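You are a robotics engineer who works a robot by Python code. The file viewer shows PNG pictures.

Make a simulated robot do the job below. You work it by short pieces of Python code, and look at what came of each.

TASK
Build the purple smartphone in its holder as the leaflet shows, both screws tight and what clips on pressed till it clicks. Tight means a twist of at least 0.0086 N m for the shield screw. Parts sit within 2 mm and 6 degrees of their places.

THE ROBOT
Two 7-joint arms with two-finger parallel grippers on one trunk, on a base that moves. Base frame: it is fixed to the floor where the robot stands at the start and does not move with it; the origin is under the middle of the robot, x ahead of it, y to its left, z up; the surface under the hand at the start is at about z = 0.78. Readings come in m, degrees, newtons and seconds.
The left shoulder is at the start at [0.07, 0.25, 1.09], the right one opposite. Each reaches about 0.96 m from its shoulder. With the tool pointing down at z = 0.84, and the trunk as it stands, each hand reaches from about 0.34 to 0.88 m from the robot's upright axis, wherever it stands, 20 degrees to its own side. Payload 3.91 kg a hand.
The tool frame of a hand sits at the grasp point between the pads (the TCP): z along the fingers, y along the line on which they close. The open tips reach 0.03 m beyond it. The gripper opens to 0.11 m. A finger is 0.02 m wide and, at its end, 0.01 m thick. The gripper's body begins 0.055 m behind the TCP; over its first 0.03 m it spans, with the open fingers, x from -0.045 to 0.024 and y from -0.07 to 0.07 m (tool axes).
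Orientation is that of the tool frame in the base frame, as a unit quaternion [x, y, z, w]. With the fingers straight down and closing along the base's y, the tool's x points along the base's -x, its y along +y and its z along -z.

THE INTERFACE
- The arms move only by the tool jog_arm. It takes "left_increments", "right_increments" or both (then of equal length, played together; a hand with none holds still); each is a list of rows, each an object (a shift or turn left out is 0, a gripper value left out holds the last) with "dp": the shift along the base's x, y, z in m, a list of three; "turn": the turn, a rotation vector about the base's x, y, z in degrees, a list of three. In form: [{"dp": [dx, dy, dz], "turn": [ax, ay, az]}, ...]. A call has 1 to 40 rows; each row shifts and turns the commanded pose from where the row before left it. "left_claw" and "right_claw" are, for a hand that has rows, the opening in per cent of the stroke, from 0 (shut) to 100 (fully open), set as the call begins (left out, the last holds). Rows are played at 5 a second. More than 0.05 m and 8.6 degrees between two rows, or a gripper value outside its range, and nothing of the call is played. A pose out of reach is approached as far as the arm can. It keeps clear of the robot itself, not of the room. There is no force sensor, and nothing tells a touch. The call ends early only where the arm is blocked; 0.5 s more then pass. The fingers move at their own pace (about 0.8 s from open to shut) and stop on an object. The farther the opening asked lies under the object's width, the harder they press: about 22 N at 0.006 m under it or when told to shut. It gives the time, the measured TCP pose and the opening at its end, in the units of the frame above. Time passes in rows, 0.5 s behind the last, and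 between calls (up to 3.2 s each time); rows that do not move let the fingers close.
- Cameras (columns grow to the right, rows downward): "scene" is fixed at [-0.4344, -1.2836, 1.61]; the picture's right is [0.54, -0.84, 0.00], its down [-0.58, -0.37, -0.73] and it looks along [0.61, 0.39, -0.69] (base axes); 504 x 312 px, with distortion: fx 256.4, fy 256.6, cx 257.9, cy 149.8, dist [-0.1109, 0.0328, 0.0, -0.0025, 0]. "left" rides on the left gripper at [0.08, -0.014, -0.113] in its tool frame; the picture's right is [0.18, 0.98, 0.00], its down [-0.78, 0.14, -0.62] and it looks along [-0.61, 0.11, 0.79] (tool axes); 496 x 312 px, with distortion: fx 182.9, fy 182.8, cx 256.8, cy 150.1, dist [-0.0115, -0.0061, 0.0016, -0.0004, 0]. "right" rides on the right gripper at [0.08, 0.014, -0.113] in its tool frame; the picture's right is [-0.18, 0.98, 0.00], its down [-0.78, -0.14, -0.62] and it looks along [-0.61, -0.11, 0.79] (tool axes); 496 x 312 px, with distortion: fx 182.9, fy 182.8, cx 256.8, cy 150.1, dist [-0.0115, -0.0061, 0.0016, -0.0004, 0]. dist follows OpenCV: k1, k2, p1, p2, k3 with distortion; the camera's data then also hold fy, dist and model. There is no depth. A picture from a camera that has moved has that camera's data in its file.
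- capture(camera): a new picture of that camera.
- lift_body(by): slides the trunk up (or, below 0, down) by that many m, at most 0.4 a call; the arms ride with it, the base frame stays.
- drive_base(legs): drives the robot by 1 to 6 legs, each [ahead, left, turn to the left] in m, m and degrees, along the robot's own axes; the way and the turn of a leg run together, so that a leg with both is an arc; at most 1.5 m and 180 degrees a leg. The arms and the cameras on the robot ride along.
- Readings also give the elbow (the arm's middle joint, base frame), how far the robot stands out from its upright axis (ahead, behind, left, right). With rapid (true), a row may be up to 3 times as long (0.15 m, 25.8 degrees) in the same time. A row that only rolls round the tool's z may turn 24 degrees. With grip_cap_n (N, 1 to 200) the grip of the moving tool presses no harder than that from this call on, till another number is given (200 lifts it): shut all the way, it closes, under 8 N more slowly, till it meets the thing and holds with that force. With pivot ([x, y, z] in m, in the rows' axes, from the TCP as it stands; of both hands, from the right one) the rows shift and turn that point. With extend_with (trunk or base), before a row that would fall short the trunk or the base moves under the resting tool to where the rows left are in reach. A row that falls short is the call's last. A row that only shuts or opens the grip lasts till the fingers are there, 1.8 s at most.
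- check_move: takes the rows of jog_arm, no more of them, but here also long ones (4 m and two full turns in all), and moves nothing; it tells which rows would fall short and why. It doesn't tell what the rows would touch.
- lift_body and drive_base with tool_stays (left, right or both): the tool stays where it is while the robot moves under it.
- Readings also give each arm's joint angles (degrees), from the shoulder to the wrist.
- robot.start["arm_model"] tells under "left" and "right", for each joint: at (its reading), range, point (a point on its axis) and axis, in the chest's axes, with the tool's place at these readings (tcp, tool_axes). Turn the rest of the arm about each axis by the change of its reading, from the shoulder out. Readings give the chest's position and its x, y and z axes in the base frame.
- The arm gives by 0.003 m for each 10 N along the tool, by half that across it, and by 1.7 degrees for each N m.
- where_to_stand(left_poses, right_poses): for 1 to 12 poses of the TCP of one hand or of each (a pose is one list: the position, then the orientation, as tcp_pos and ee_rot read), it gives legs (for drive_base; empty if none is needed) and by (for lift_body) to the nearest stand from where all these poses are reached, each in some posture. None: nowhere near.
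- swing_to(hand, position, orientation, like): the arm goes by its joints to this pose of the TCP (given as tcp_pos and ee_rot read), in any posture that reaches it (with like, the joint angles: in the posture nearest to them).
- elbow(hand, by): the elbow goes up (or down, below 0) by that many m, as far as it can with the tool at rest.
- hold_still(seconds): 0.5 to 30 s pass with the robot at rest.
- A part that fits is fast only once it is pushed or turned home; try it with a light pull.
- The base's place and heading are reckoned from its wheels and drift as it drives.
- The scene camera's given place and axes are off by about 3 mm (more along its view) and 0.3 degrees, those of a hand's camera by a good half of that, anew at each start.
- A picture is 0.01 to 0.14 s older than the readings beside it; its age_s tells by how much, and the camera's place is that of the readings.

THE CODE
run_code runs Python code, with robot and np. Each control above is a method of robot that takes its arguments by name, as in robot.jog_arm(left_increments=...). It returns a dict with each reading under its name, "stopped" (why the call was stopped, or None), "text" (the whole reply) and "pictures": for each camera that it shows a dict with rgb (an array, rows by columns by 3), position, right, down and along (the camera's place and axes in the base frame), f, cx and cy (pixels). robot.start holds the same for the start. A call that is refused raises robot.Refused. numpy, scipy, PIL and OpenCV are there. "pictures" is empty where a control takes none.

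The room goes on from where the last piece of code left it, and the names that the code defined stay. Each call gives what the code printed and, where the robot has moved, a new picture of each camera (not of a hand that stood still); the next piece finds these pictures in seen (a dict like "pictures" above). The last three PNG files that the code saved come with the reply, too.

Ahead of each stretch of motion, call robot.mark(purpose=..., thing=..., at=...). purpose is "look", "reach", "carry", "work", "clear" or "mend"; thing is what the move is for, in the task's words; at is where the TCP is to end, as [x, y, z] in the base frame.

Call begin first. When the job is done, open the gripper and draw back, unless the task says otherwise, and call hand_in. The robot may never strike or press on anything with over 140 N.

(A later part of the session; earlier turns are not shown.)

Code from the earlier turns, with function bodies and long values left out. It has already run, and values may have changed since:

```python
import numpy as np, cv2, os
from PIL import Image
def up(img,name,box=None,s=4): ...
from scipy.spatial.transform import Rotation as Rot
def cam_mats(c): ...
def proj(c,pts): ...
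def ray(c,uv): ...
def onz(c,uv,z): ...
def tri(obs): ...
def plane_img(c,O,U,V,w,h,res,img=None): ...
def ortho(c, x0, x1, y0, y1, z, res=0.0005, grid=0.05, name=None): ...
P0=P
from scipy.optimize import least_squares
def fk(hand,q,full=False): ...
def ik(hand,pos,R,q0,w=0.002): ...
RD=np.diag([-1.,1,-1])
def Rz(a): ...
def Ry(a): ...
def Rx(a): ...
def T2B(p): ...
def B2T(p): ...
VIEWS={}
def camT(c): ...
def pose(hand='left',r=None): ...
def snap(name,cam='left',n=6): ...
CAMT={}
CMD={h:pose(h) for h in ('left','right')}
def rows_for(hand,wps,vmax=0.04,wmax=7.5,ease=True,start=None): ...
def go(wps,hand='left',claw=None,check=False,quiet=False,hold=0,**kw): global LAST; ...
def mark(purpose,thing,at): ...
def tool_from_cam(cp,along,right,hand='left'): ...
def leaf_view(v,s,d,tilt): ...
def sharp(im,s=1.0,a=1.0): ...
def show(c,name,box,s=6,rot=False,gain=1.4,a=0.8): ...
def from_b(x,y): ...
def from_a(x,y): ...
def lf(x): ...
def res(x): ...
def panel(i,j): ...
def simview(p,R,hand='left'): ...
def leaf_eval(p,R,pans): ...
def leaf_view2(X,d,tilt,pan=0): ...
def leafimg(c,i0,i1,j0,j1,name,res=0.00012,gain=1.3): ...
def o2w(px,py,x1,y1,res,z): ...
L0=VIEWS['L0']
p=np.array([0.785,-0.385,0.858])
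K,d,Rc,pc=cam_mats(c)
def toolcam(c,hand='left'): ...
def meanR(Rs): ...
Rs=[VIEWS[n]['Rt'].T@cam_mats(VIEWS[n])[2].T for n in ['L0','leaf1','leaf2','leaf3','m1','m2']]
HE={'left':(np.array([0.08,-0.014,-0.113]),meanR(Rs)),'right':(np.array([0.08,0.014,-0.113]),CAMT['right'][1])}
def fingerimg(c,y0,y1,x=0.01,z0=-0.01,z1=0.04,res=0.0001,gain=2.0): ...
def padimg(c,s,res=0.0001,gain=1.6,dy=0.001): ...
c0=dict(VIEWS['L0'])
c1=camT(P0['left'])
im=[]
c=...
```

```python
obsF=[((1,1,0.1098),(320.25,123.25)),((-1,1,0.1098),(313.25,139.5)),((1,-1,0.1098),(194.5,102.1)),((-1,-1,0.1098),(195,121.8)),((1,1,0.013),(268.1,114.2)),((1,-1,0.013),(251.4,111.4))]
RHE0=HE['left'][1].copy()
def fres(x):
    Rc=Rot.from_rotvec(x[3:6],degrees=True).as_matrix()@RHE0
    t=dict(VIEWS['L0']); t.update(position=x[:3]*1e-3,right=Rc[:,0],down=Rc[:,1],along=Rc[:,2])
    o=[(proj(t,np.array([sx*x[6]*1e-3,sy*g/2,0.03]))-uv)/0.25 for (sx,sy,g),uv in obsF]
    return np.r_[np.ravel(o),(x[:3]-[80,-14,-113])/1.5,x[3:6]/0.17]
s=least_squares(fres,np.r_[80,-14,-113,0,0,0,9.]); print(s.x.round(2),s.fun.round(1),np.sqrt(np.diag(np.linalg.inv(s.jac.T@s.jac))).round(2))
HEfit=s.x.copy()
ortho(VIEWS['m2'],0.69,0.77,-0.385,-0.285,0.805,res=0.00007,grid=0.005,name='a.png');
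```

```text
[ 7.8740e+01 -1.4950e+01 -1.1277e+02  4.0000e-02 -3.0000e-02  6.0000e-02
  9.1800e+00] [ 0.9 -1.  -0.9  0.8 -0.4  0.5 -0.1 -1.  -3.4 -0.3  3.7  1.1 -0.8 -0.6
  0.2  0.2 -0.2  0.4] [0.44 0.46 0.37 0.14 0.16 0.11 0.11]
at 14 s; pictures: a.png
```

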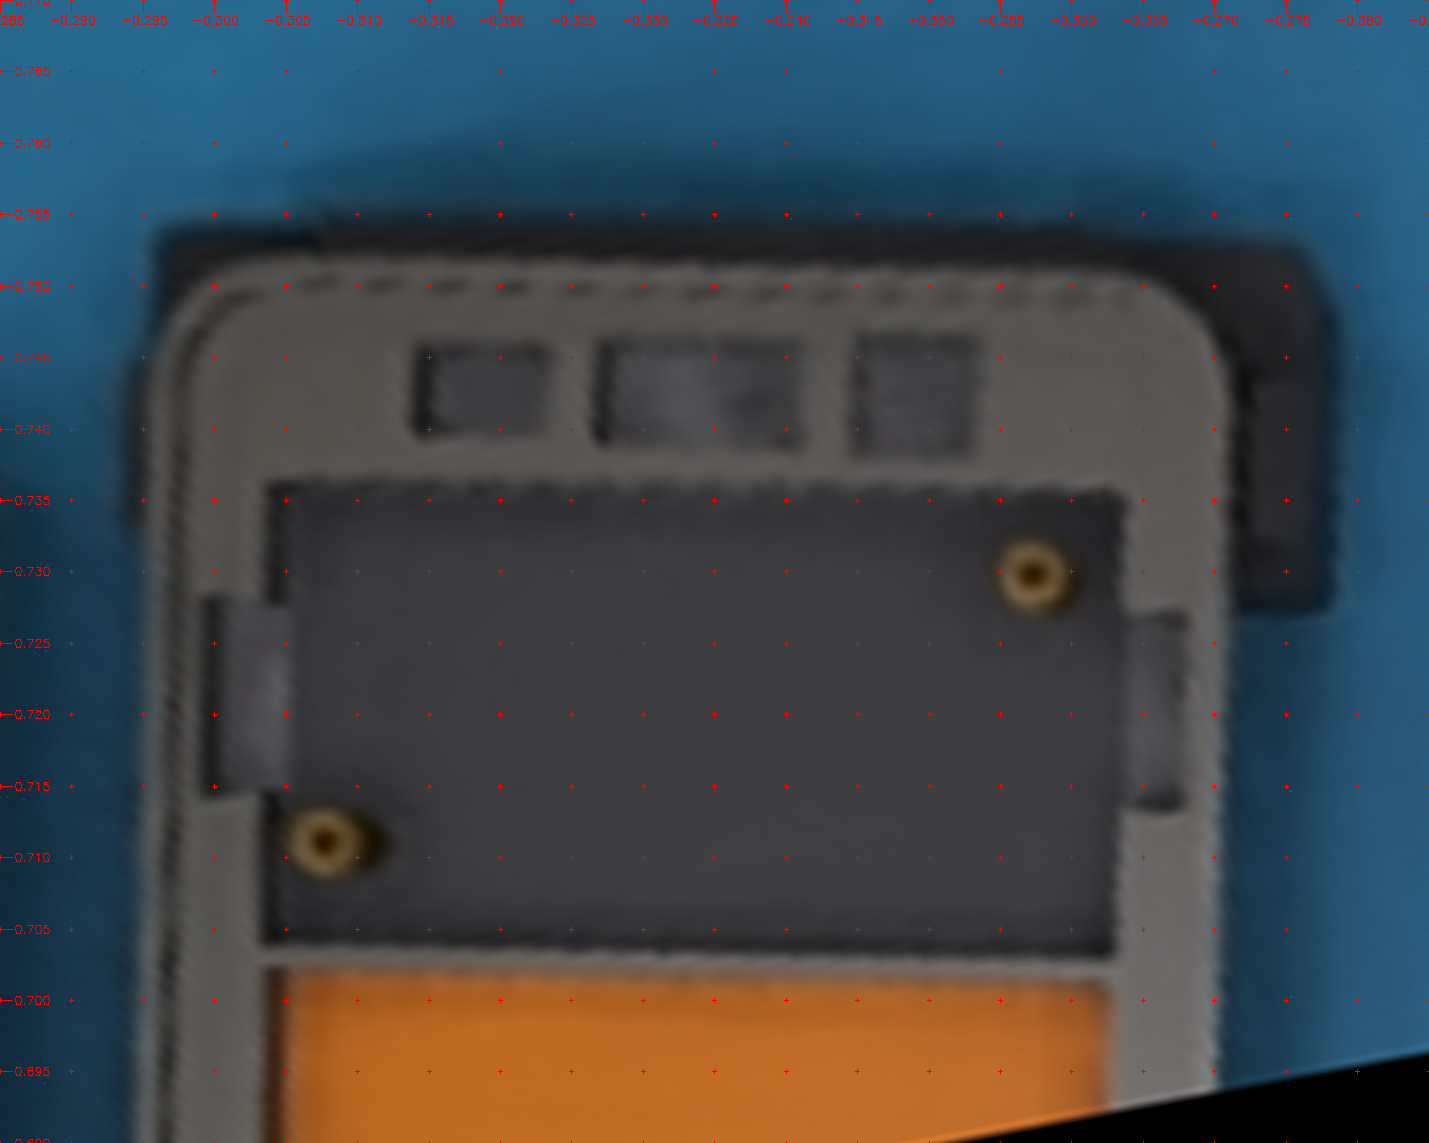

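```python
src=r'''
import numpy as np, cv2
from scipy.spatial.transform import Rotation as Rot
from scipy.optimize import least_squares
HEN={'left':(np.array([0.0797,-0.0140,-0.1135]),RHE0.copy())}
def reading_pose(c):
    K,d,Rc,pc=cam_mats(c['raw']); pn,Rn=HEN[c['cam']]
    Rt=Rot.from_matrix(np.array([Rc.T@Rn.T,c['Rt']])).mean().as_matrix()
    return 0.5*(pc-Rt@pn+c['tcp']),Rt
def setpose(c,p,R):
    c['p']=np.array(p,float); c['R']=R; pc,Rc=HE[c['cam']]; Rw=R@Rc
    c.update(position=c['p']+R@pc,right=Rw[:,0],down=Rw[:,1],along=Rw[:,2])
def prep(c):
    if 'raw' not in c: c['raw']={k:c[k] for k in ('position','right','down','along','f','fy','cx','cy','dist')}
    c['p0'],c['R0']=reading_pose(c); setpose(c,c['p0'],c['R0']); c.setdefault('obs',{})
    t=toolcam(c,c['cam']); m=np.zeros(c['rgb'].shape[:2],np.uint8); g=c['gap']/2
    boxes=[[(-.011,.011),(s*(g-.0005),s*(g+.0115)),(0.0,0.031)] for s in(1,-1)]+[[(-.012,.012),(s*(g-.0005),s*(g+.02)),(-0.06,0.004)] for s in(1,-1)]+[[(-.045,.025),(-.085,.08),(-0.08,-0.054)]]
    for b in boxes:
        pts=proj(t,np.array([[x,y,z] for x in b[0] for y in b[1] for z in b[2]]))
        cv2.fillConvexPoly(m,cv2.convexHull(np.round(pts).astype(np.int32)),1)
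    if c['cam']=='left': m[205:,60:445]=1
    c['mask']=m
    return c
LM={}
def addlm(name,view,X,r=0.005):
    c=VIEWS[view]; uv=proj(c,np.array(X,float))
    LM[name]=dict(X=np.array(X,float),ref=view,uv=uv,r=r,on=True,X0=np.array(X,float)); c['obs'][name]=(uv,0.15)
def pxscale(c,X):
    u=proj(c,X); J=np.array([proj(c,X+[1e-3,0,0])-u,proj(c,X+[0,1e-3,0])-u]).T
    return J
def patch(c,X,n,res,img=None):
    return plane_img(c,X+np.array([n*res,n*res,0]),[0,-1,0],[-1,0,0],2*n+1,2*n+1,res,img=c['f32'] if img is None else img)
def match1(c,name,search=0.003,res=0.0002):
    L=LM[name]; ref=VIEWS[L['ref']]; X=onz(ref,L['uv'],L['X'][2]); r=L['r']
    cs=proj(c,X+np.array([[a*r,b*r,0] for a in(-1,0,1) for b in(-1,0,1)]))
    H,W=c['mask'].shape
    if cs[:,0].min()<1 or cs[:,1].min()<1 or cs[:,0].max()>W-2 or cs[:,1].max()>H-2: return None
    n=int(round(r/res)); m=int(round(search/res))
    if patch(c,X,n,res,img=c['mask'].astype(np.float32)).mean()>0.03: return None
    s1=1/np.sqrt(abs(np.linalg.det(pxscale(ref,X)))); s2=1/np.sqrt(abs(np.linalg.det(pxscale(c,X))))
    pad=12
    T=patch(ref,X,n+pad,res); I=patch(c,X,n+m+pad,res)
    sg=0.55*np.sqrt(abs(s2*s2-s1*s1))*1e-3/res
    if sg>0.3:
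        if s2>s1: T=cv2.GaussianBlur(T,(0,0),sg)
        else: I=cv2.GaussianBlur(I,(0,0),sg)
    T=T[pad:-pad,pad:-pad]; I=I[pad:-pad,pad:-pad]
    S=cv2.matchTemplate(np.ascontiguousarray(I),np.ascontiguousarray(T),cv2.TM_CCOEFF_NORMED)
    i,j=np.unravel_index(S.argmax(),S.shape)
    if min(i,j)<1 or max(i,j)>=2*m: return None
    g=np.array([S[i+1,j]-S[i-1,j],S[i,j+1]-S[i,j-1]])/2
    Hh=np.array([[S[i+1,j]+S[i-1,j]-2*S[i,j],0],[0,S[i,j+1]+S[i,j-1]-2*S[i,j]]]); Hh[0,1]=Hh[1,0]=(S[i+1,j+1]+S[i-1,j-1]-S[i+1,j-1]-S[i-1,j+1])/4
    dd=np.clip(-np.linalg.solve(Hh-1e-9*np.eye(2),g),-1,1)
    off=np.array([-(i+dd[0]-m)*res,-(j+dd[1]-m)*res,0])
    return proj(c,X+off),S[i,j]
def matchall(c,names=None,search=0.003,thr=0.85):
    for k in (names or [k for k in LM if LM[k]['on']]):
        if VIEWS[LM[k]['ref']] is c: continue
        c['obs'].pop(k,None)
        m=match1(c,k,search)
        if m is not None and m[1]>thr: c['obs'][k]=(m[0],0.15+1.5*(1-m[1]))
def fproj(c,pc,Rw,X):
    d=c['dist']; q=(X-pc)@Rw
    x=q[:,0]/q[:,2]; y=q[:,1]/q[:,2]; r2=x*x+y*y; rad=1+d[0]*r2+d[1]*r2*r2
    return np.stack([c['f']*(x*rad+2*d[2]*x*y+d[3]*(r2+2*x*x))+c['cx'],c['fy']*(y*rad+d[2]*(r2+2*y*y)+2*d[3]*x*y)+c['cy']],-1)
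def rv(v): return Rot.from_rotvec(np.radians(v)).as_matrix()
SP,SR=0.65,0.09
def solve_view(c,verbose=True):
    ks=[k for k in c['obs']]
    if not ks: print('no landmarks'); return
    X=np.array([LM[k]['X'] for k in ks]); U=np.array([c['obs'][k][0] for k in ks]); sg=np.array([c['obs'][k][1]+LM[k].get('sig',0) for k in ks])[:,None]
    pc,Rc=HE[c['cam']]
    def f(x):
        R=rv(x[3:])@c['R0']; p=c['p0']+x[:3]*1e-3
        return np.r_[((fproj(c,p+R@pc,R@Rc,X)-U)/sg).ravel(),x[:3]/1.0,x[3:]/SR]
    s=least_squares(f,np.zeros(6),loss='soft_l1',f_scale=1.5)
    setpose(c,c['p0']+s.x[:3]*1e-3,rv(s.x[3:])@c['R0'])
    sd=np.sqrt(np.diag(np.linalg.inv(s.jac.T@s.jac)))
    e=s.fun[:-6].reshape(-1,2)*sg
    if verbose: print('pose',(c['p']*1e3).round(2),'sd',sd[:3].round(2),'n',len(ks),'rms px %.2f'%np.sqrt((e**2).mean()),'d_read',s.x.round(2),'bad',[(k,x.round(1).tolist()) for k,x in zip(ks,e) if np.abs(x).max()>0.7])
FP=dict(w=9.18,g0=0.7)
def BA(names,verbose=True,fix_he=False):
    from scipy.sparse import lil_matrix
    cs=[VIEWS[n] for n in names]; cnt={}
    for c in cs:
        for k in c['obs']: cnt[k]=cnt.get(k,0)+1
    ks=list(cnt); ki={k:i for i,k in enumerate(ks)}; nv=len(cs)
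    D=[(np.array([ki[k] for k in c['obs']],int),np.array([o[0] for o in c['obs'].values()]).reshape(-1,2),np.array([o[1] for o in c['obs'].values()])[:,None]) for c in cs]
    X0=np.array([LM[k]['X0'] for k in ks])*1e3
    he0=np.r_[HE['left'][0]*1e3,Rot.from_matrix(HE['left'][1]@RHE0.T).as_rotvec(degrees=True),FP['w'],FP['g0']]
    x0=np.r_[he0,np.ravel([np.r_[(c['p']-c['p0'])*1e3,Rot.from_matrix(c['R']@c['R0'].T).as_rotvec(degrees=True)] for c in cs]),np.ravel([LM[k]['X']*1e3 for k in ks])]
    FS=np.array([o[0] for o in obsF],float); FU=np.array([o[1] for o in obsF])
    def f(x,parts=False):
        pc=x[:3]*1e-3; Rc=rv(x[3:6])@RHE0; X=x[8+6*nv:].reshape(-1,3); out=[]
        FX=np.c_[FS[:,0]*x[6]*1e-3,FS[:,1]*(FS[:,2]/2+x[7]*1e-3),np.full(len(FS),0.03)]
        out.append(np.r_[((fproj(cs[0],pc,Rc,FX)-FU)/0.25).ravel(),(x[:3]-[80,-14,-113])/1.7,x[3:6]/0.17,(x[:8]-he0)*(1e3 if fix_he else 0)])
        V=x[8:8+6*nv].reshape(-1,6); RR=Rot.from_rotvec(np.radians(V[:,3:])).as_matrix()
        for i,c in enumerate(cs):
            v=V[i]; R=RR[i]@c['R0']; p=c['p0']+v[:3]*1e-3; ix,U,sg=D[i]
            out.append(np.r_[((fproj(c,p+R@pc,R@Rc,X[ix]*1e-3)-U)/sg).ravel(),v[:3]/SP,v[3:]/SR])
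        out.append(((X-X0)/10).ravel())
        return out if parts else np.concatenate(out)
    o=f(x0,True); A=lil_matrix((sum(map(len,o)),len(x0)),dtype=int); r0=len(o[0]); A[:r0,:8]=1
    for i in range(nv):
        n=len(o[i+1]); A[r0:r0+n,:6]=1; A[r0:r0+n,8+6*i:14+6*i]=1
        for a,j in enumerate(D[i][0]): A[r0+2*a:r0+2*a+2,8+6*nv+3*j:11+6*nv+3*j]=1
        r0+=n
    for j in range(3*len(ks)): A[r0+j,8+6*nv+j]=1
    from scipy.optimize._numdiff import approx_derivative, group_columns
    A=A.tocsr(); grp=group_columns(A); x=x0.copy()
    for it in range(8):
        r=f(x); J=approx_derivative(f,x,method='2-point',abs_step=1e-4,f0=r,sparsity=(A,grp))
        w=1/np.sqrt(1+(r/2.0)**2); Jw=J.multiply(w[:,None]).tocsr(); Hs=(Jw.T@J).toarray()
        x=x-np.linalg.solve(Hs+1e-9*np.eye(len(x)),Jw.T@r)
    sd=np.sqrt(np.diag(np.linalg.inv(Hs)))
    HE['left']=(x[:3]*1e-3,rv(x[3:6])@RHE0); FP.update(w=x[6],g0=x[7])
    for i,c in enumerate(cs):
        v=x[8+6*i:14+6*i]; setpose(c,c['p0']+v[:3]*1e-3,rv(v[3:])@c['R0'])
    for k,j in ki.items(): LM[k]['X']=x[8+6*nv+3*j:11+6*nv+3*j]*1e-3; LM[k]['sd']=sd[8+6*nv+3*j:11+6*nv+3*j]; LM[k]['n']=cnt[k]; LM[k]['sig']=0 if LM[k]['sd'][2]<0.7 else 0.3*min(LM[k]['sd'][2],5)
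    if verbose:
        o=f(x,True); print('HE',x[:8].round(2),'sd',sd[:8].round(2),'fingers',(o[0][:2*len(FS)]*.25).round(1))
        for i,n in enumerate(names):
            e=o[i+1][:-6].reshape(-1,2)*D[i][2]
            print(n,len(e),'rms %.2f'%np.sqrt((e**2).mean()),'d',x[8+6*i:14+6*i].round(2),[(ks[j],q.round(1).tolist()) for j,q in zip(D[i][0],e) if np.abs(q).max()>0.6])
def lmlist(ks=None):
    for k in (ks or LM):
        L=LM[k]
        if L['on'] or ks: print(k,(L['X']*1e3).round(2),L.get('n'),np.round(L.get('sd',[0,0,0])[2],2),end=' | ')
    print()
'''
exec(src)
np.set_printoptions(suppress=True,linewidth=200)
HE['left']=(HEfit[:3]*1e-3,rv(HEfit[3:6])@RHE0)
def seed(view,px,py,fr,z):
    c=VIEWS[view]; uv=proj(c.get('raw',c),o2w(px,py,*fr)); return onz(c,uv,z)
for n in ['L0','m1','m2']: prep(VIEWS[n])
F1=(0.81,-0.13,0.00022,0.80); F2=(0.84,-0.28,0.00014,0.785); F3=(0.77,-0.285,0.00007,0.805); F0=(0.95,-0.08,0.0004,0.795)
for k,px,py,z,r in [('lcdL',875,612,.7995,.006),('lcdR',970,612,.7995,.006),('bar1',445,581,.790,.008),('bar2',615,581,.790,.008),('btxt',600,445,.790,.007),('chip',213,491,.792,.011),('mc1',118,557,.792,.006),('mc2',216,558,.792,.007),('sc1',73,721,.792,.005),('sc2',168,736,.792,.007),('usb',112,785,.792,.006),('vib',68,922,.793,.006),('jack',425,763,.787,.008),('mic',604,766,.786,.005),('flexO',1254,604,.7845,.007),('flexW',1341,619,.7914,.006),('peg3',603,932,.789,.005),('orBR',1060,816,.803,.004),('orBL',787,813,.803,.004)]:
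    addlm(k,'m1',seed('m1',px,py,F1,z),r)
for k,px,py,z,r in [('prox',918,393,.785,.006),('ear',1043,348,.785,.008),('fcam',1248,447,.786,.006),('scr1',887,946,.795,.003),('tweez',900,613,.788,.005)]:
    addlm(k,'m2',seed('m2',px,py,F2,z),r)
for k,px,py,z,r in [('boss1',325,842,.8043,.003),('boss2',1032,575,.8043,.003),('pock',700,393,.804,.006),('notchR',1150,800,.804,.004)]:
    addlm(k,'m2',seed('m2',px,py,F3,z),r)
addlm('logo','m2',onz(m2:=VIEWS['m2'],(400-1085/6-.5,180-198/6-.5),0.792),0.011)
addlm('camL','m2',onz(m2,(400-108/6-.5,180-335/6-.5),0.788),0.006)
for k,px,py,z,r in [('shlab',1070,777,.792,.012),('shh1',979,785,.792,.004),('deco1',1024,648,.792,.008),('deco2',1066,648,.792,.007)]:
    addlm(k,'L0',seed('L0',px,py,F0,z),r)
VN=['L0','m1','m2']
for it in range(3):
    for n in VN: matchall(VIEWS[n],search=0.004 if it==0 else 0.002,thr=0.8)
    BA(VN,verbose=it==2)
lmlist()
```

```text
HE [  79.61  -15.67 -114.56   -0.12    0.     -0.      9.29    0.73] sd [0.44 0.37 0.56 0.11 0.13 0.1  0.12 0.17] fingers [ 0.3 -0.3 -0.2  0.2 -0.1  0.1 -0.1 -0.2 -0.1  0.1  0.2  0.2]
L0 28 rms 0.09 d [-0.19  0.32  0.36  0.05 -0.    0.04] []
m1 25 rms 0.04 d [-0.18  0.03 -0.41  0.04  0.03  0.01] []
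m2 14 rms 0.01 d [ 0.67 -0.36 -0.39 -0.04 -0.02 -0.03] []
lcdL [ 673.61 -323.72  804.41] 2 1.39 | lcdR [ 673.41 -344.15  804.9 ] 2 1.31 | bar1 [ 683.33 -227.88  796.73] 3 1.04 | bar2 [ 683.11 -266.17  797.09] 3 0.99 | btxt [ 713.68 -262.79  796.98] 3 0.99 | chip [ 703.91 -175.33  796.13] 2 1.71 | mc1 [ 689.63 -152.84  794.8 ] 2 2.14 | mc2 [ 689.36 -175.11  794.76] 2 2.03 | sc1 [ 652.53 -142.13  794.25] 2 2.97 | sc2 [ 649.49 -162.34  792.05] 2 2.58 | usb [ 638.05 -150.55  793.66] 2 3.24 | vib [ 606.74 -139.32  792.17] 2 5.04 | jack [ 642.73 -222.59  794.9 ] 2 1.99 | mic [ 643.44 -261.44  785.9 ] 1 9.69 | flexO [ 680.87 -414.16  787.48] 2 1.4 | flexW [ 674.65 -429.57  795.64] 2 1.07 | peg3 [ 604.25 -261.78  789.07] 1 9.81 | orBR [ 629.6  -364.04  803.01] 1 9.53 | orBL [ 629.62 -304.63  809.65] 2 1.53 | prox [ 784.09 -409.8   788.04] 3 1.25 | ear [ 790.04 -426.98  788.55] 3 1.37 | fcam [ 776.78 -455.59  787.39] 3 1.31 | scr1 [ 707.58 -405.28  795.01] 1 10.0 | tweez [ 751.37 -407.    796.83] 2 3.02 | boss1 [ 711.36 -308.38  804.4 ] 1 8.76 | boss2 [ 729.54 -359.27  808.3 ] 2 4.37 | pock [ 743.07 -334.71  804.01] 1 9.11 | notchR [ 714.15 -366.94  806.3 ] 3 1.06 | logo [ 841.54 -423.38  799.71] 2 1.99 | camL [ 783.55 -239.92  788.43] 2 4.16 | shlab [ 638.91 -506.84  792.03] 1 9.92 | shh1 [ 635.23 -470.73  795.38] 2 1.03 | deco1 [ 690.93 -488.18  792.02] 1 9.73 | deco2 [ 690.36 -505.41  794.86] 2 1.1 |
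at 14 s; pictures: none, as the robot has not moved
```

```python
m2=VIEWS['m2']; m1=VIEWS['m1']
show(m2,'a.png',(40,125,170,260),8,False,gain=1.6)
S1=snap('S1','scene')
show(S1,'b.png',(200,30,330,150),9,False,gain=1.1)
print(tri([(m2,(57,244)),(m1,(33,247)),(L0,(248,152))]))
print(onz(m2,(143,142),0.785))
up(P0['scene']['rgb'],'c.png',(120,0,200,60),12)
```

```text
(array([ 0.86131036, -0.52013476,  0.91372653]), [array([ 1.79, -0.27]), array([-0.95,  0.5 ]), array([-0.11, -0.17])])
[ 0.86254272 -0.5204806   0.785     ]
at 14 s; pictures: a.png, b.png, c.png
```

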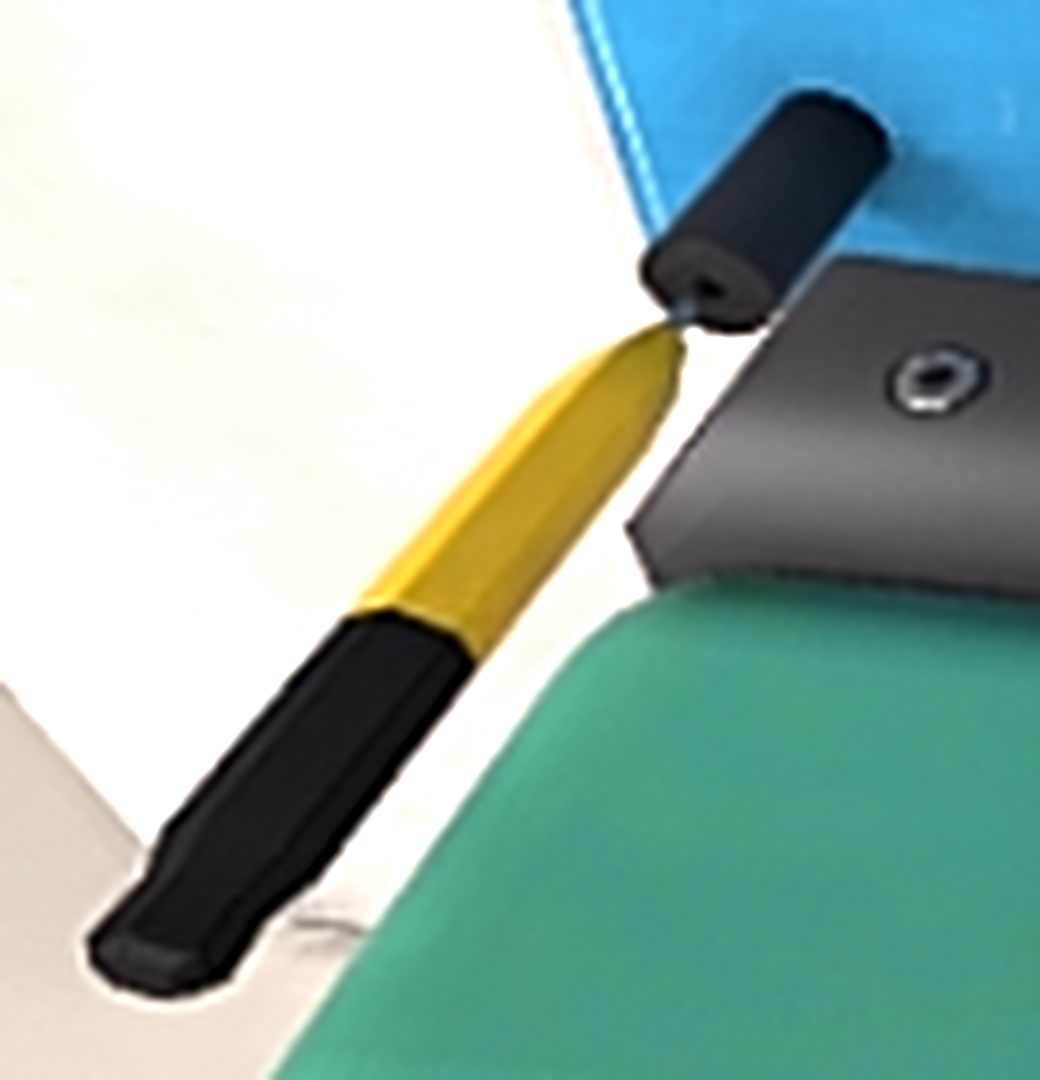

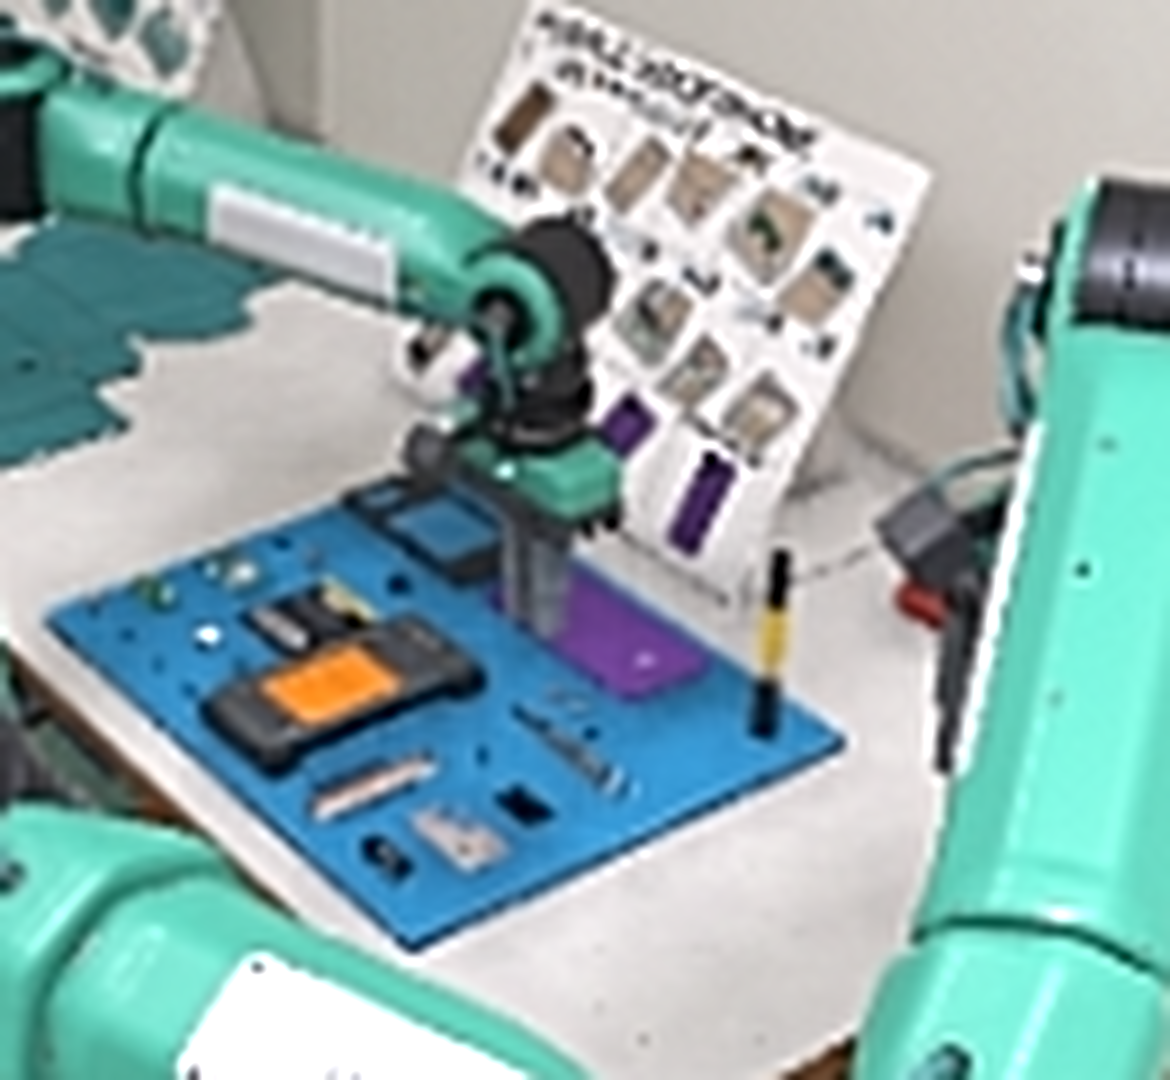

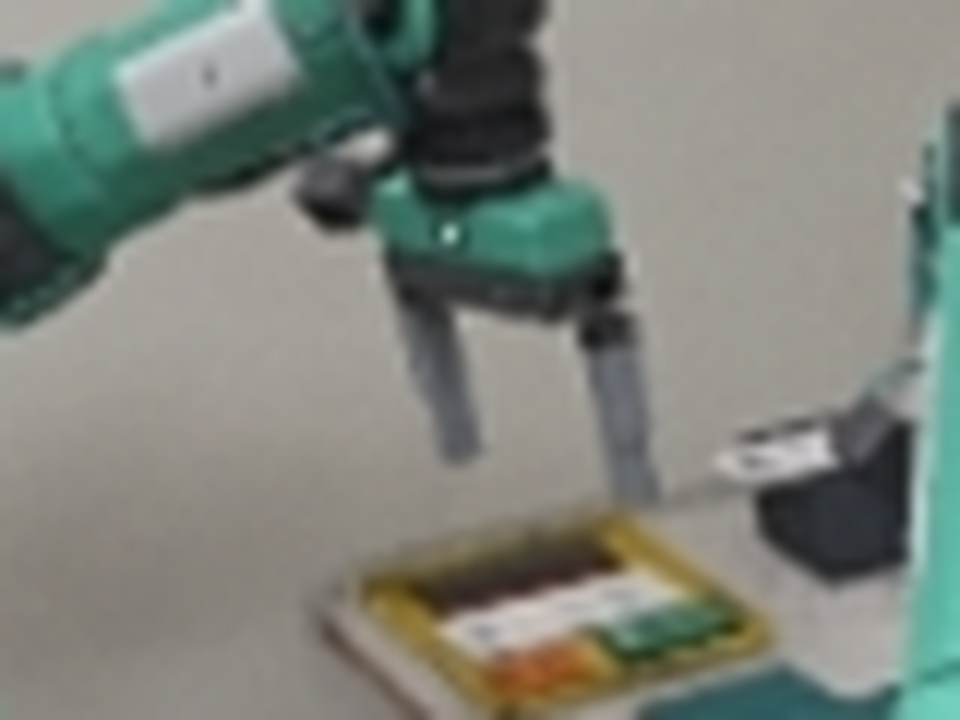

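```python
def RY(yaw): return Rz(yaw)@RD
def yaw_of(R): return np.degrees(np.arctan2(-R[1,0],-R[0,0]))
def tilt_of(R): return np.degrees(np.array([-R[1,2]*-1,R[0,2]*-1]))
TRK=[]
def loc(name,n=6,ba=False,sync=True,search=0.003):
    c=prep(snap(name,n=n)); matchall(c,search=search,thr=0.8); solve_view(c,False); matchall(c,search=0.0015,thr=0.82); 
    if ba:
        if name not in VN: VN.append(name)
        BA(VN,verbose=False)
        for m in VN[-6:]: matchall(VIEWS[m],search=0.0015,thr=0.82)
        BA(VN,verbose=ba>1)
    solve_view(c)
    d=(c['p']-CMD['left'][0])*1e3; dr=Rot.from_matrix(c['R']@CMD['left'][1].T).as_rotvec(degrees=True)
    print('actual-cmd mm',d.round(2),'deg',dr.round(2),'yaw %.2f'%yaw_of(c['R']),'tool z',c['R'][:,2].round(4))
    TRK.append((name,CMD['left'],c['p'],c['R']))
    if sync: CMD['left']=(c['p'].copy(),c['R'].copy())
    return c
print(m2['p']-CMD['left'][0], m1['p']-np.array([0.69,-0.29,0.885]))
CMD['left']=(m2['p'].copy(),m2['R'].copy())
p=np.array([0.7835,-0.4058,0.838])
mark('reach','the orange sensor',p)
go([(p,RY(82))],wmax=8)
c=loc('p1',ba=2)
lmlist()
show(c,'a.png',(130,0,400,170),6,True,gain=1.4)
ortho(c,0.76,0.82,-0.47,-0.39,0.788,res=0.00006,grid=0.005,name='b.png');
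```

```text
[-0.00026835 -0.0013801   0.00143425] [-0.00218382  0.00132566  0.00396011]
t=16.6 p [ 0.7833 -0.4024  0.8396] err mm [-0.2  3.4  1.6] deg [0.23 0.11 0.26] gap 0.013 q [87.3, 23.8, -94.7, 92.3, -92.8, 84.5, -29.1]
HE [  79.83  -15.77 -114.95   -0.14    0.01   -0.02    9.33    0.84] sd [0.42 0.33 0.52 0.1  0.12 0.09 0.12 0.16] fingers [ 0.2 -0.3 -0.3  0.2 -0.1  0.1 -0.1 -0.2  0.   0.1  0.1  0.2]
L0 28 rms 0.11 d [-0.2   0.82  0.11  0.06  0.    0.03] []
m1 25 rms 0.05 d [-0.26  0.1  -0.07  0.04  0.03 -0.  ] []
m2 14 rms 0.02 d [ 0.3   0.06 -0.09 -0.03 -0.02 -0.04] []
p1 8 rms 0.14 d [ 0.49 -1.2  -0.52 -0.01 -0.01  0.04] []
pose [ 783.28 -403.06  839.16] sd [0.23 0.21 0.35] n 8 rms px 0.15 d_read [ 0.5  -1.21 -0.52 -0.   -0.01  0.02] bad []
actual-cmd mm [-0.22  2.74  1.16] deg [0.24 0.12 0.32] yaw 82.32 tool z [-0.0022  0.0042 -1.    ]
lcdL [ 673.11 -323.61  805.6 ] 2 1.3 | lcdR [ 673.18 -344.1   805.33] 3 0.78 | bar1 [ 682.75 -228.04  798.07] 3 0.89 | bar2 [ 682.54 -266.22  798.42] 3 0.84 | btxt [ 713.02 -262.85  798.31] 3 0.85 | chip [ 703.3  -175.59  797.43] 2 1.61 | mc1 [ 689.05 -153.17  796.12] 2 2.06 | mc2 [ 688.78 -175.39  796.08] 2 1.95 | sc1 [ 652.03 -142.55  795.66] 2 2.88 | sc2 [ 649.   -162.7   793.45] 2 2.49 | usb [ 637.59 -150.96  795.07] 2 3.15 | vib [ 606.37 -139.61  793.41] 2 5.0 | jack [ 642.28 -222.75  796.22] 2 1.91 | mic [ 643.2  -261.23  785.91] 1 9.69 | flexO [ 680.08 -413.52  789.39] 3 0.81 | flexW [ 674.31 -429.41  796.4 ] 3 0.76 | peg3 [ 603.88 -261.58  789.12] 1 9.81 | orBR [ 629.35 -364.19  803.03] 1 9.53 | orBL [ 629.23 -304.58  810.85] 2 1.44 | prox [ 783.22 -409.38  789.33] 3 1.1 | ear [ 789.01 -426.45  790.11] 4 0.88 | fcam [ 775.95 -455.01  788.65] 4 0.85 | scr1 [ 706.97 -404.9   794.99] 1 10.0 | tweez [ 750.72 -406.6   797.64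] 2 2.97 | boss1 [ 710.74 -307.76  804.72] 1 8.76 | boss2 [ 728.89 -358.94  809.23] 2 4.36 | pock [ 742.57 -334.08  804.14] 1 9.11 | notchR [ 713.44 -366.74  807.95] 4 0.79 | logo [ 841.78 -423.08  799.32] 3 0.93 | camL [ 782.71 -239.92  789.64] 2 4.11 | shlab [ 638.61 -506.22  792.06] 1 9.92 | shh1 [ 634.81 -470.06  796.81] 3 0.76 | deco1 [ 690.63 -487.55  792.05] 1 9.73 | deco2 [ 689.86 -504.9   795.96] 2 0.91 |
at 17 s; pictures: scene, left, a.png, b.png
```

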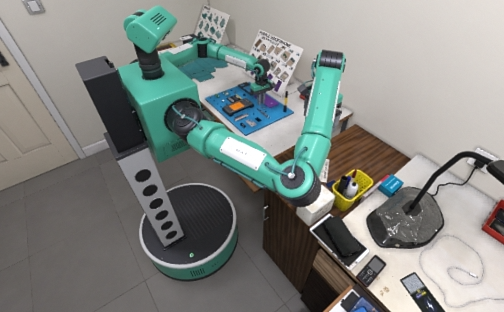

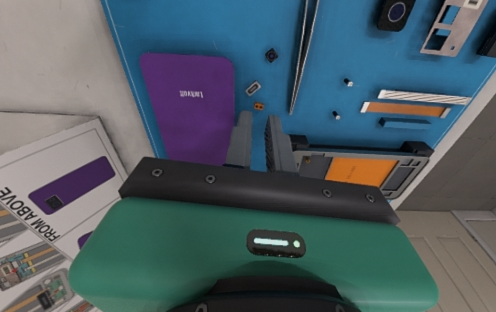

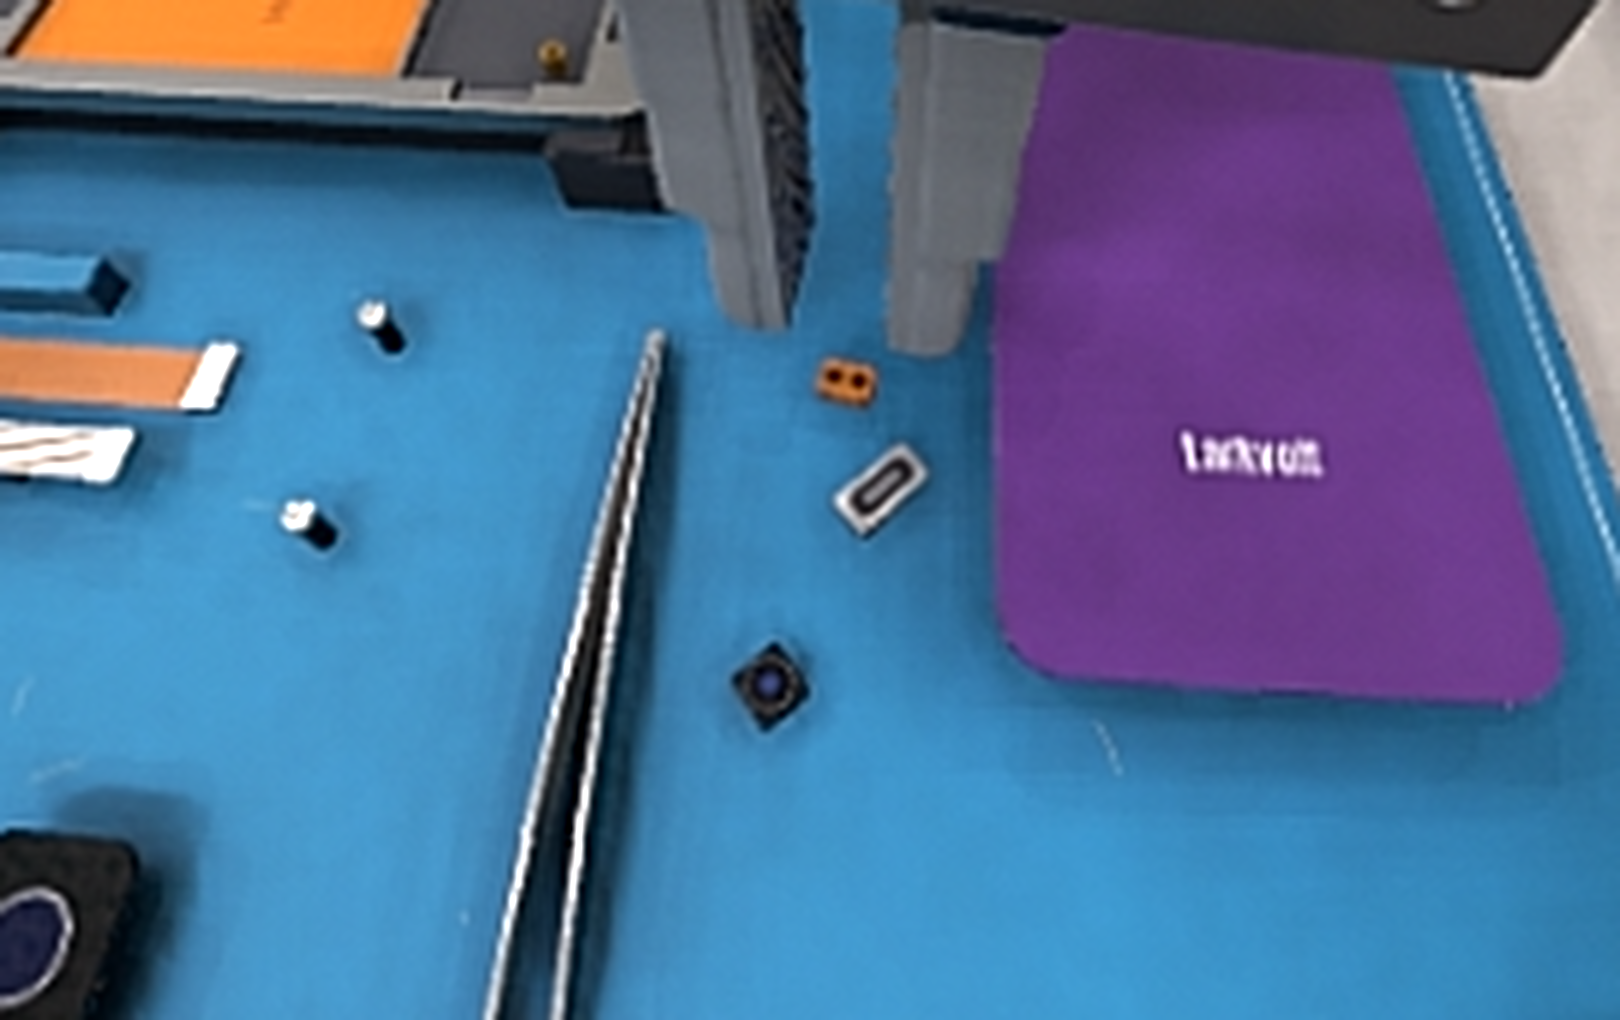

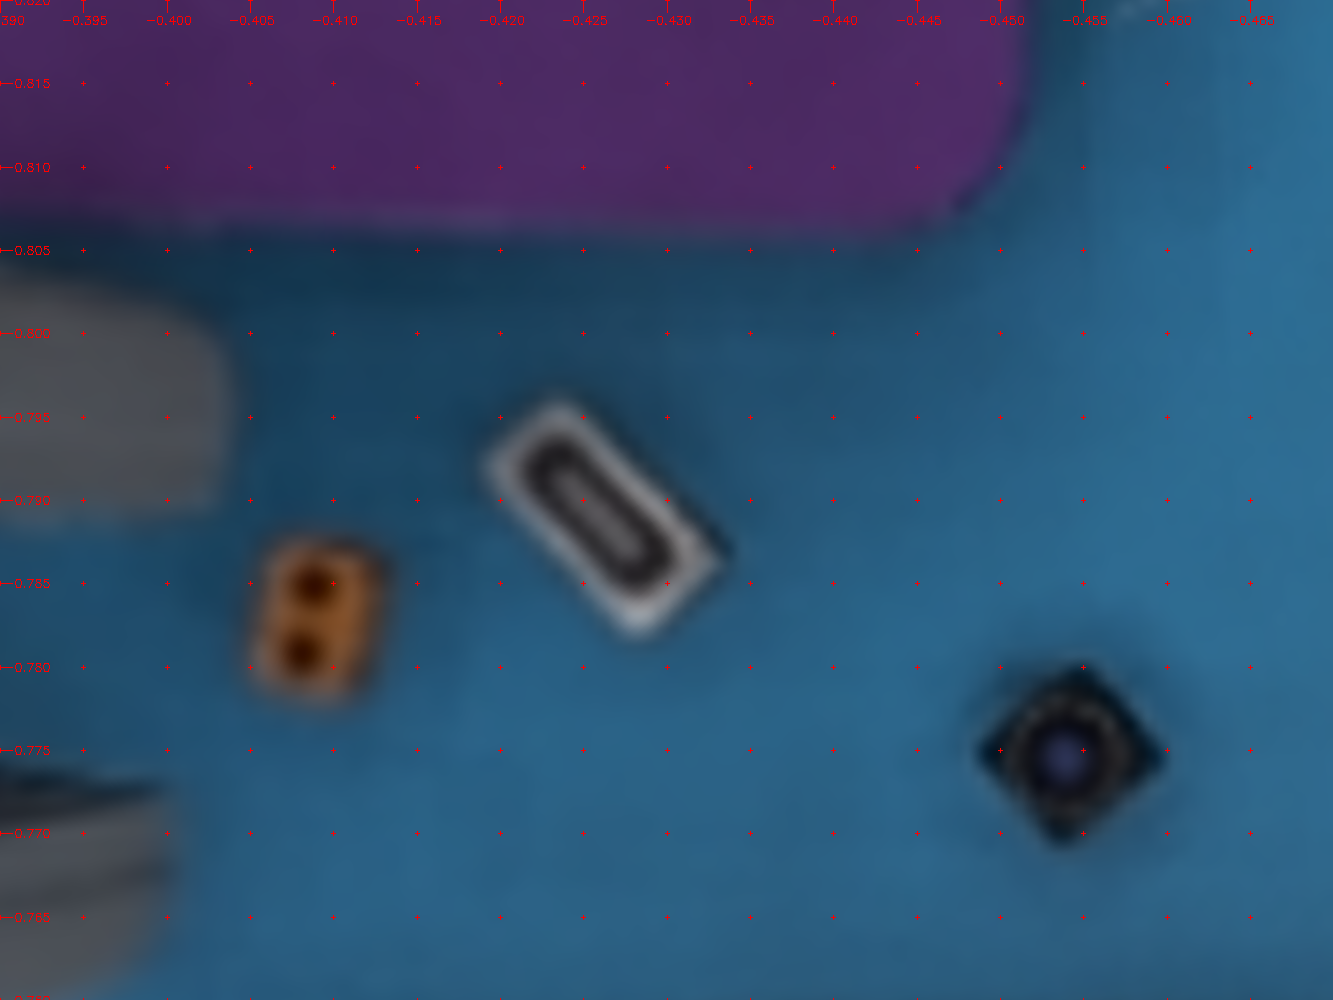

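```python
src2=r'''
def match1(c,name,search=0.003,res=0.0002):
    L=LM[name]; ref=VIEWS[L['ref']]; X=onz(ref,L['uv'],L['X'][2]); r=L['r']
    cs=proj(c,X+np.array([[a*r,b*r,0] for a in(-1,0,1) for b in(-1,0,1)]))
    H,W=c['mask'].shape
    if cs[:,0].min()<1 or cs[:,1].min()<1 or cs[:,0].max()>W-2 or cs[:,1].max()>H-2: return None
    n=int(round(r/res)); m=int(round(min(search,max(0.0015,r))/res))
    yy,xx=np.mgrid[-n:n+1,-n:n+1]; w=np.clip((n+1-np.hypot(xx,yy))/(0.3*n),0,1).astype(np.float32); w/=w.sum()
    if (patch(c,X,n,res,img=c['mask'].astype(np.float32))*w).sum()>0.02: return None
    s1=1/np.sqrt(abs(np.linalg.det(pxscale(ref,X)))); s2=1/np.sqrt(abs(np.linalg.det(pxscale(c,X))))
    if s2*1e-3>r*0.8: return None
    pad=12
    T=patch(ref,X,n+pad,res); I=patch(c,X,n+m+pad,res)
    sg=0.55*np.sqrt(abs(s2*s2-s1*s1))*1e-3/res
    if sg>0.3:
        if s2>s1: T=cv2.GaussianBlur(T,(0,0),sg)
        else: I=cv2.GaussianBlur(I,(0,0),sg)
    T=T[pad:-pad,pad:-pad]; I=I[pad:-pad,pad:-pad]
    M=np.array([[.3,.59,.11],[.25,-.2,-.05],[-.08,-.17,.25]],np.float32)
    T=T@M.T; I=I@M.T; num=0; vi=0; vt=0
    for ch in range(3):
        t=T[...,ch]-(T[...,ch]*w).sum(); i_=np.ascontiguousarray(I[...,ch]-I[...,ch].mean())
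        num=num+cv2.matchTemplate(i_,t*w,cv2.TM_CCORR); mu=cv2.matchTemplate(i_,w,cv2.TM_CCORR)
        vi=vi+cv2.matchTemplate(i_*i_,w,cv2.TM_CCORR)-mu*mu; vt+=(t*t*w).sum()
    S=num/np.sqrt(np.maximum(vi,1e-6)*vt)
    i,j=np.unravel_index(S.argmax(),S.shape)
    if min(i,j)<1 or max(i,j)>=2*m: return None
    g=np.array([S[i+1,j]-S[i-1,j],S[i,j+1]-S[i,j-1]])/2
    Hh=np.array([[S[i+1,j]+S[i-1,j]-2*S[i,j],0],[0,S[i,j+1]+S[i,j-1]-2*S[i,j]]]); Hh[0,1]=Hh[1,0]=(S[i+1,j+1]+S[i-1,j-1]-S[i+1,j-1]-S[i-1,j+1])/4
    dd=np.clip(-np.linalg.solve(Hh-1e-9*np.eye(2),g),-1,1)
    off=np.array([-(i+dd[0]-m)*res,-(j+dd[1]-m)*res,0])
    return proj(c,X+off),S[i,j]
def dellm(k):
    LM.pop(k,None)
    for c in VIEWS.values():
        if 'obs' in c: c['obs'].pop(k,None)
def multi(views,x0,x1,y0,y1,z,res,name='a.png',grid=0.005,cols=None,gain=1.5,draw=None,a=0.5):
    ims=[]
    for n in views:
        c=VIEWS[n] if isinstance(n,str) else n
        w=int(round((y1-y0)/res)); h=int(round((x1-x0)/res))
        im=plane_img(c,[x1,y1,z],[0,-1,0],[-1,0,0],w,h,res,img=sharp(c['f32'],1,a)*gain); im=np.clip(im,0,255).astype(np.uint8).copy()
        if grid:
            xs=np.arange(np.ceil(x0/grid-1e-6)*grid,x1+1e-9,grid); ys=np.arange(np.ceil(y0/grid-1e-6)*grid,y1+1e-9,grid)
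            for x in xs:
                r=int(round((x1-x)/res)); cv2.putText(im,'%d'%round(x*1e3),(1,r+4),0,0.38,(255,255,0),1)
                for y in ys: cv2.drawMarker(im,(int(round((y1-y)/res)),r),(255,0,0),0,5,1)
            for y in ys: cv2.putText(im,'%d'%round(-y*1e3),(int(round((y1-y)/res))-11,11),0,0.38,(255,255,0),1)
        for poly,col in (draw or []):
            poly=np.array(poly,float); q=poly+(poly-c['position'])*((z-poly[:,2])/(poly[:,2]-c['position'][2]))[:,None]
            pts=np.c_[(y1-q[:,1])/res,(x1-q[:,0])/res]
            cv2.polylines(im,[np.round(pts*16).astype(np.int32)],True,col,1,cv2.LINE_AA,4)
        if isinstance(n,str): cv2.putText(im,n,(w-60,h-6),0,0.5,(255,255,255),1)
        im[:,-1]=255; im[-1]=255; ims.append(im)
    cols=cols or len(ims)
    while len(ims)%cols: ims.append(ims[0]*0)
    Image.fromarray(np.vstack([np.hstack(ims[i:i+cols]) for i in range(0,len(ims),cols)])).save(name)
def rect(cx,cy,z,lu,lv,ang=0):
    return [np.array([cx,cy,z])+Rz(ang)@np.array([a*lu/2,b*lv/2,0]) for a,b in((1,1),(1,-1),(-1,-1),(-1,1))]
'''
exec(src2)
p1=VIEWS['p1']
for k in ['prox','ear','fcam','boss1','boss2','scr1','tweez','orBR','orBL','pock']: dellm(k)
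FP1=(0.82,-0.39,0.00006,0.788)
def fromshow(c,box,s,x,y,z): return onz(c,(box[2]-x/s-.5,box[3]-y/s-.5),z)
addlm('prox','p1',onz(p1,proj(p1,o2w(308,618,*FP1)),0.789),0.0035)
addlm('ear','p1',onz(p1,proj(p1,o2w(598,515,*FP1)),0.790),0.004)
addlm('fcam','p1',onz(p1,proj(p1,o2w(1066,757,*FP1)),0.790),0.003)
addlm('boss1','m2',seed('m2',325,842,F3,0.809),0.0025); addlm('boss2','m2',seed('m2',1032,575,F3,0.809),0.0025)
B1=(130,0,400,170); B2=(130,20,400,180)
addlm('scrA','p1',fromshow(p1,B1,6,1105,745,0.786),0.005); addlm('scrB','p1',fromshow(p1,B1,6,465,915,0.786),0.003); addlm('scrC','p1',fromshow(p1,B1,6,20,692,0.786),0.005);addlm('scrD','p1',fromshow(p1,B1,6,58,772,0.786),0.005)
addlm('scr1','p1',fromshow(p1,B1,6,372,313,0.797),0.0025); addlm('scr2','p1',fromshow(p1,B1,6,298,516,0.797),0.0025)
for it in range(4):
    for n in VN: matchall(VIEWS[n],search=0.003 if it==0 else 0.0015,thr=0.75)
    BA(VN,verbose=it==3)
lmlist()
multi(['m1','m2','p1'],0.765,0.805,-0.465,-0.40,0.7895,0.00009,cols=2)
```

```text
HE [  79.94  -15.71 -115.02   -0.12   -0.01   -0.01    9.34    0.86] sd [0.42 0.33 0.52 0.09 0.11 0.09 0.12 0.16] fingers [ 0.2 -0.3 -0.3  0.2 -0.1  0.1 -0.1 -0.2  0.   0.1  0.1  0.1]
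L0 23 rms 0.10 d [-0.28  0.77  0.02  0.07  0.02 -0.  ] []
m1 26 rms 0.11 d [-0.29  0.07 -0.1   0.02  0.02 -0.05] []
m2 13 rms 0.05 d [ 0.35  0.08 -0.06 -0.04 -0.03 -0.01] []
p1 15 rms 0.10 d [ 0.49 -1.09 -0.3   0.01 -0.    0.09] []
lcdL [ 672.91 -323.65  806.06] 2 1.18 | lcdR [ 673.02 -344.09  805.7 ] 3 0.76 | bar1 [ 682.73 -228.16  798.13] 3 0.89 | bar2 [ 682.49 -266.32  798.52] 3 0.83 | btxt [ 712.94 -262.97  798.53] 3 0.84 | chip [ 703.36 -175.68  797.4 ] 2 1.65 | mc1 [ 689.16 -153.19  795.98] 2 2.0 | mc2 [ 689.06 -175.13  795.5 ] 2 1.78 | sc1 [ 652.15 -142.44  795.37] 2 2.88 | sc2 [ 649.08 -162.69  793.3 ] 2 2.41 | usb [ 637.65 -151.08  795.11] 2 3.33 | vib [ 606.44 -139.26  792.84] 2 5.19 | jack [ 642.28 -222.8   796.2 ] 2 1.86 | mic [ 643.19 -261.29  785.89] 1 9.69 | flexO [ 679.87 -413.44  789.8 ] 3 0.76 | flexW [ 674.16 -429.45  796.53] 3 0.74 | peg3 [ 603.86 -261.61  789.11] 1 9.81 | notchR [ 713.43 -366.8   808.19] 4 0.77 | logo [ 841.66 -423.02  799.74] 2 0.88 | camL [ 781.98 -241.38  791.34] 2 5.07 | shlab [ 638.47 -506.31  792.04] 1 9.92 | shh1 [ 634.65 -470.13  796.88] 3 0.74 | deco1 [ 690.51 -487.67  792.01] 1 9.73 | deco2 [ 689.64 -505.06  796.34] 2 0.95 | prox [ 782.99 -409.39  790.47] 3 0.83 | ear [ 789.14 -426.54  790.48] 4 0.84 | fcam [ 774.92 -454.53  791.74] 2 1.04 | boss1 [ 710.57 -310.12  809.  ] 1 8.76 | boss2 [ 728.93 -358.87  809.  ] 1 9.59 | scrA [ 820.81 -458.53  783.23] 2 2.53 | scrB [ 739.26 -481.82  787.59] 3 0.78 | scrC [ 670.42 -460.44  787.1 ] 2 0.77 | scrD [ 680.95 -469.63  787.69] 2 0.77 | scr1 [ 706.41 -404.64  796.92] 3 0.81 | scr2 [ 706.11 -437.2   797.06] 1 8.56 |
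at 17 s; pictures: a.png
```

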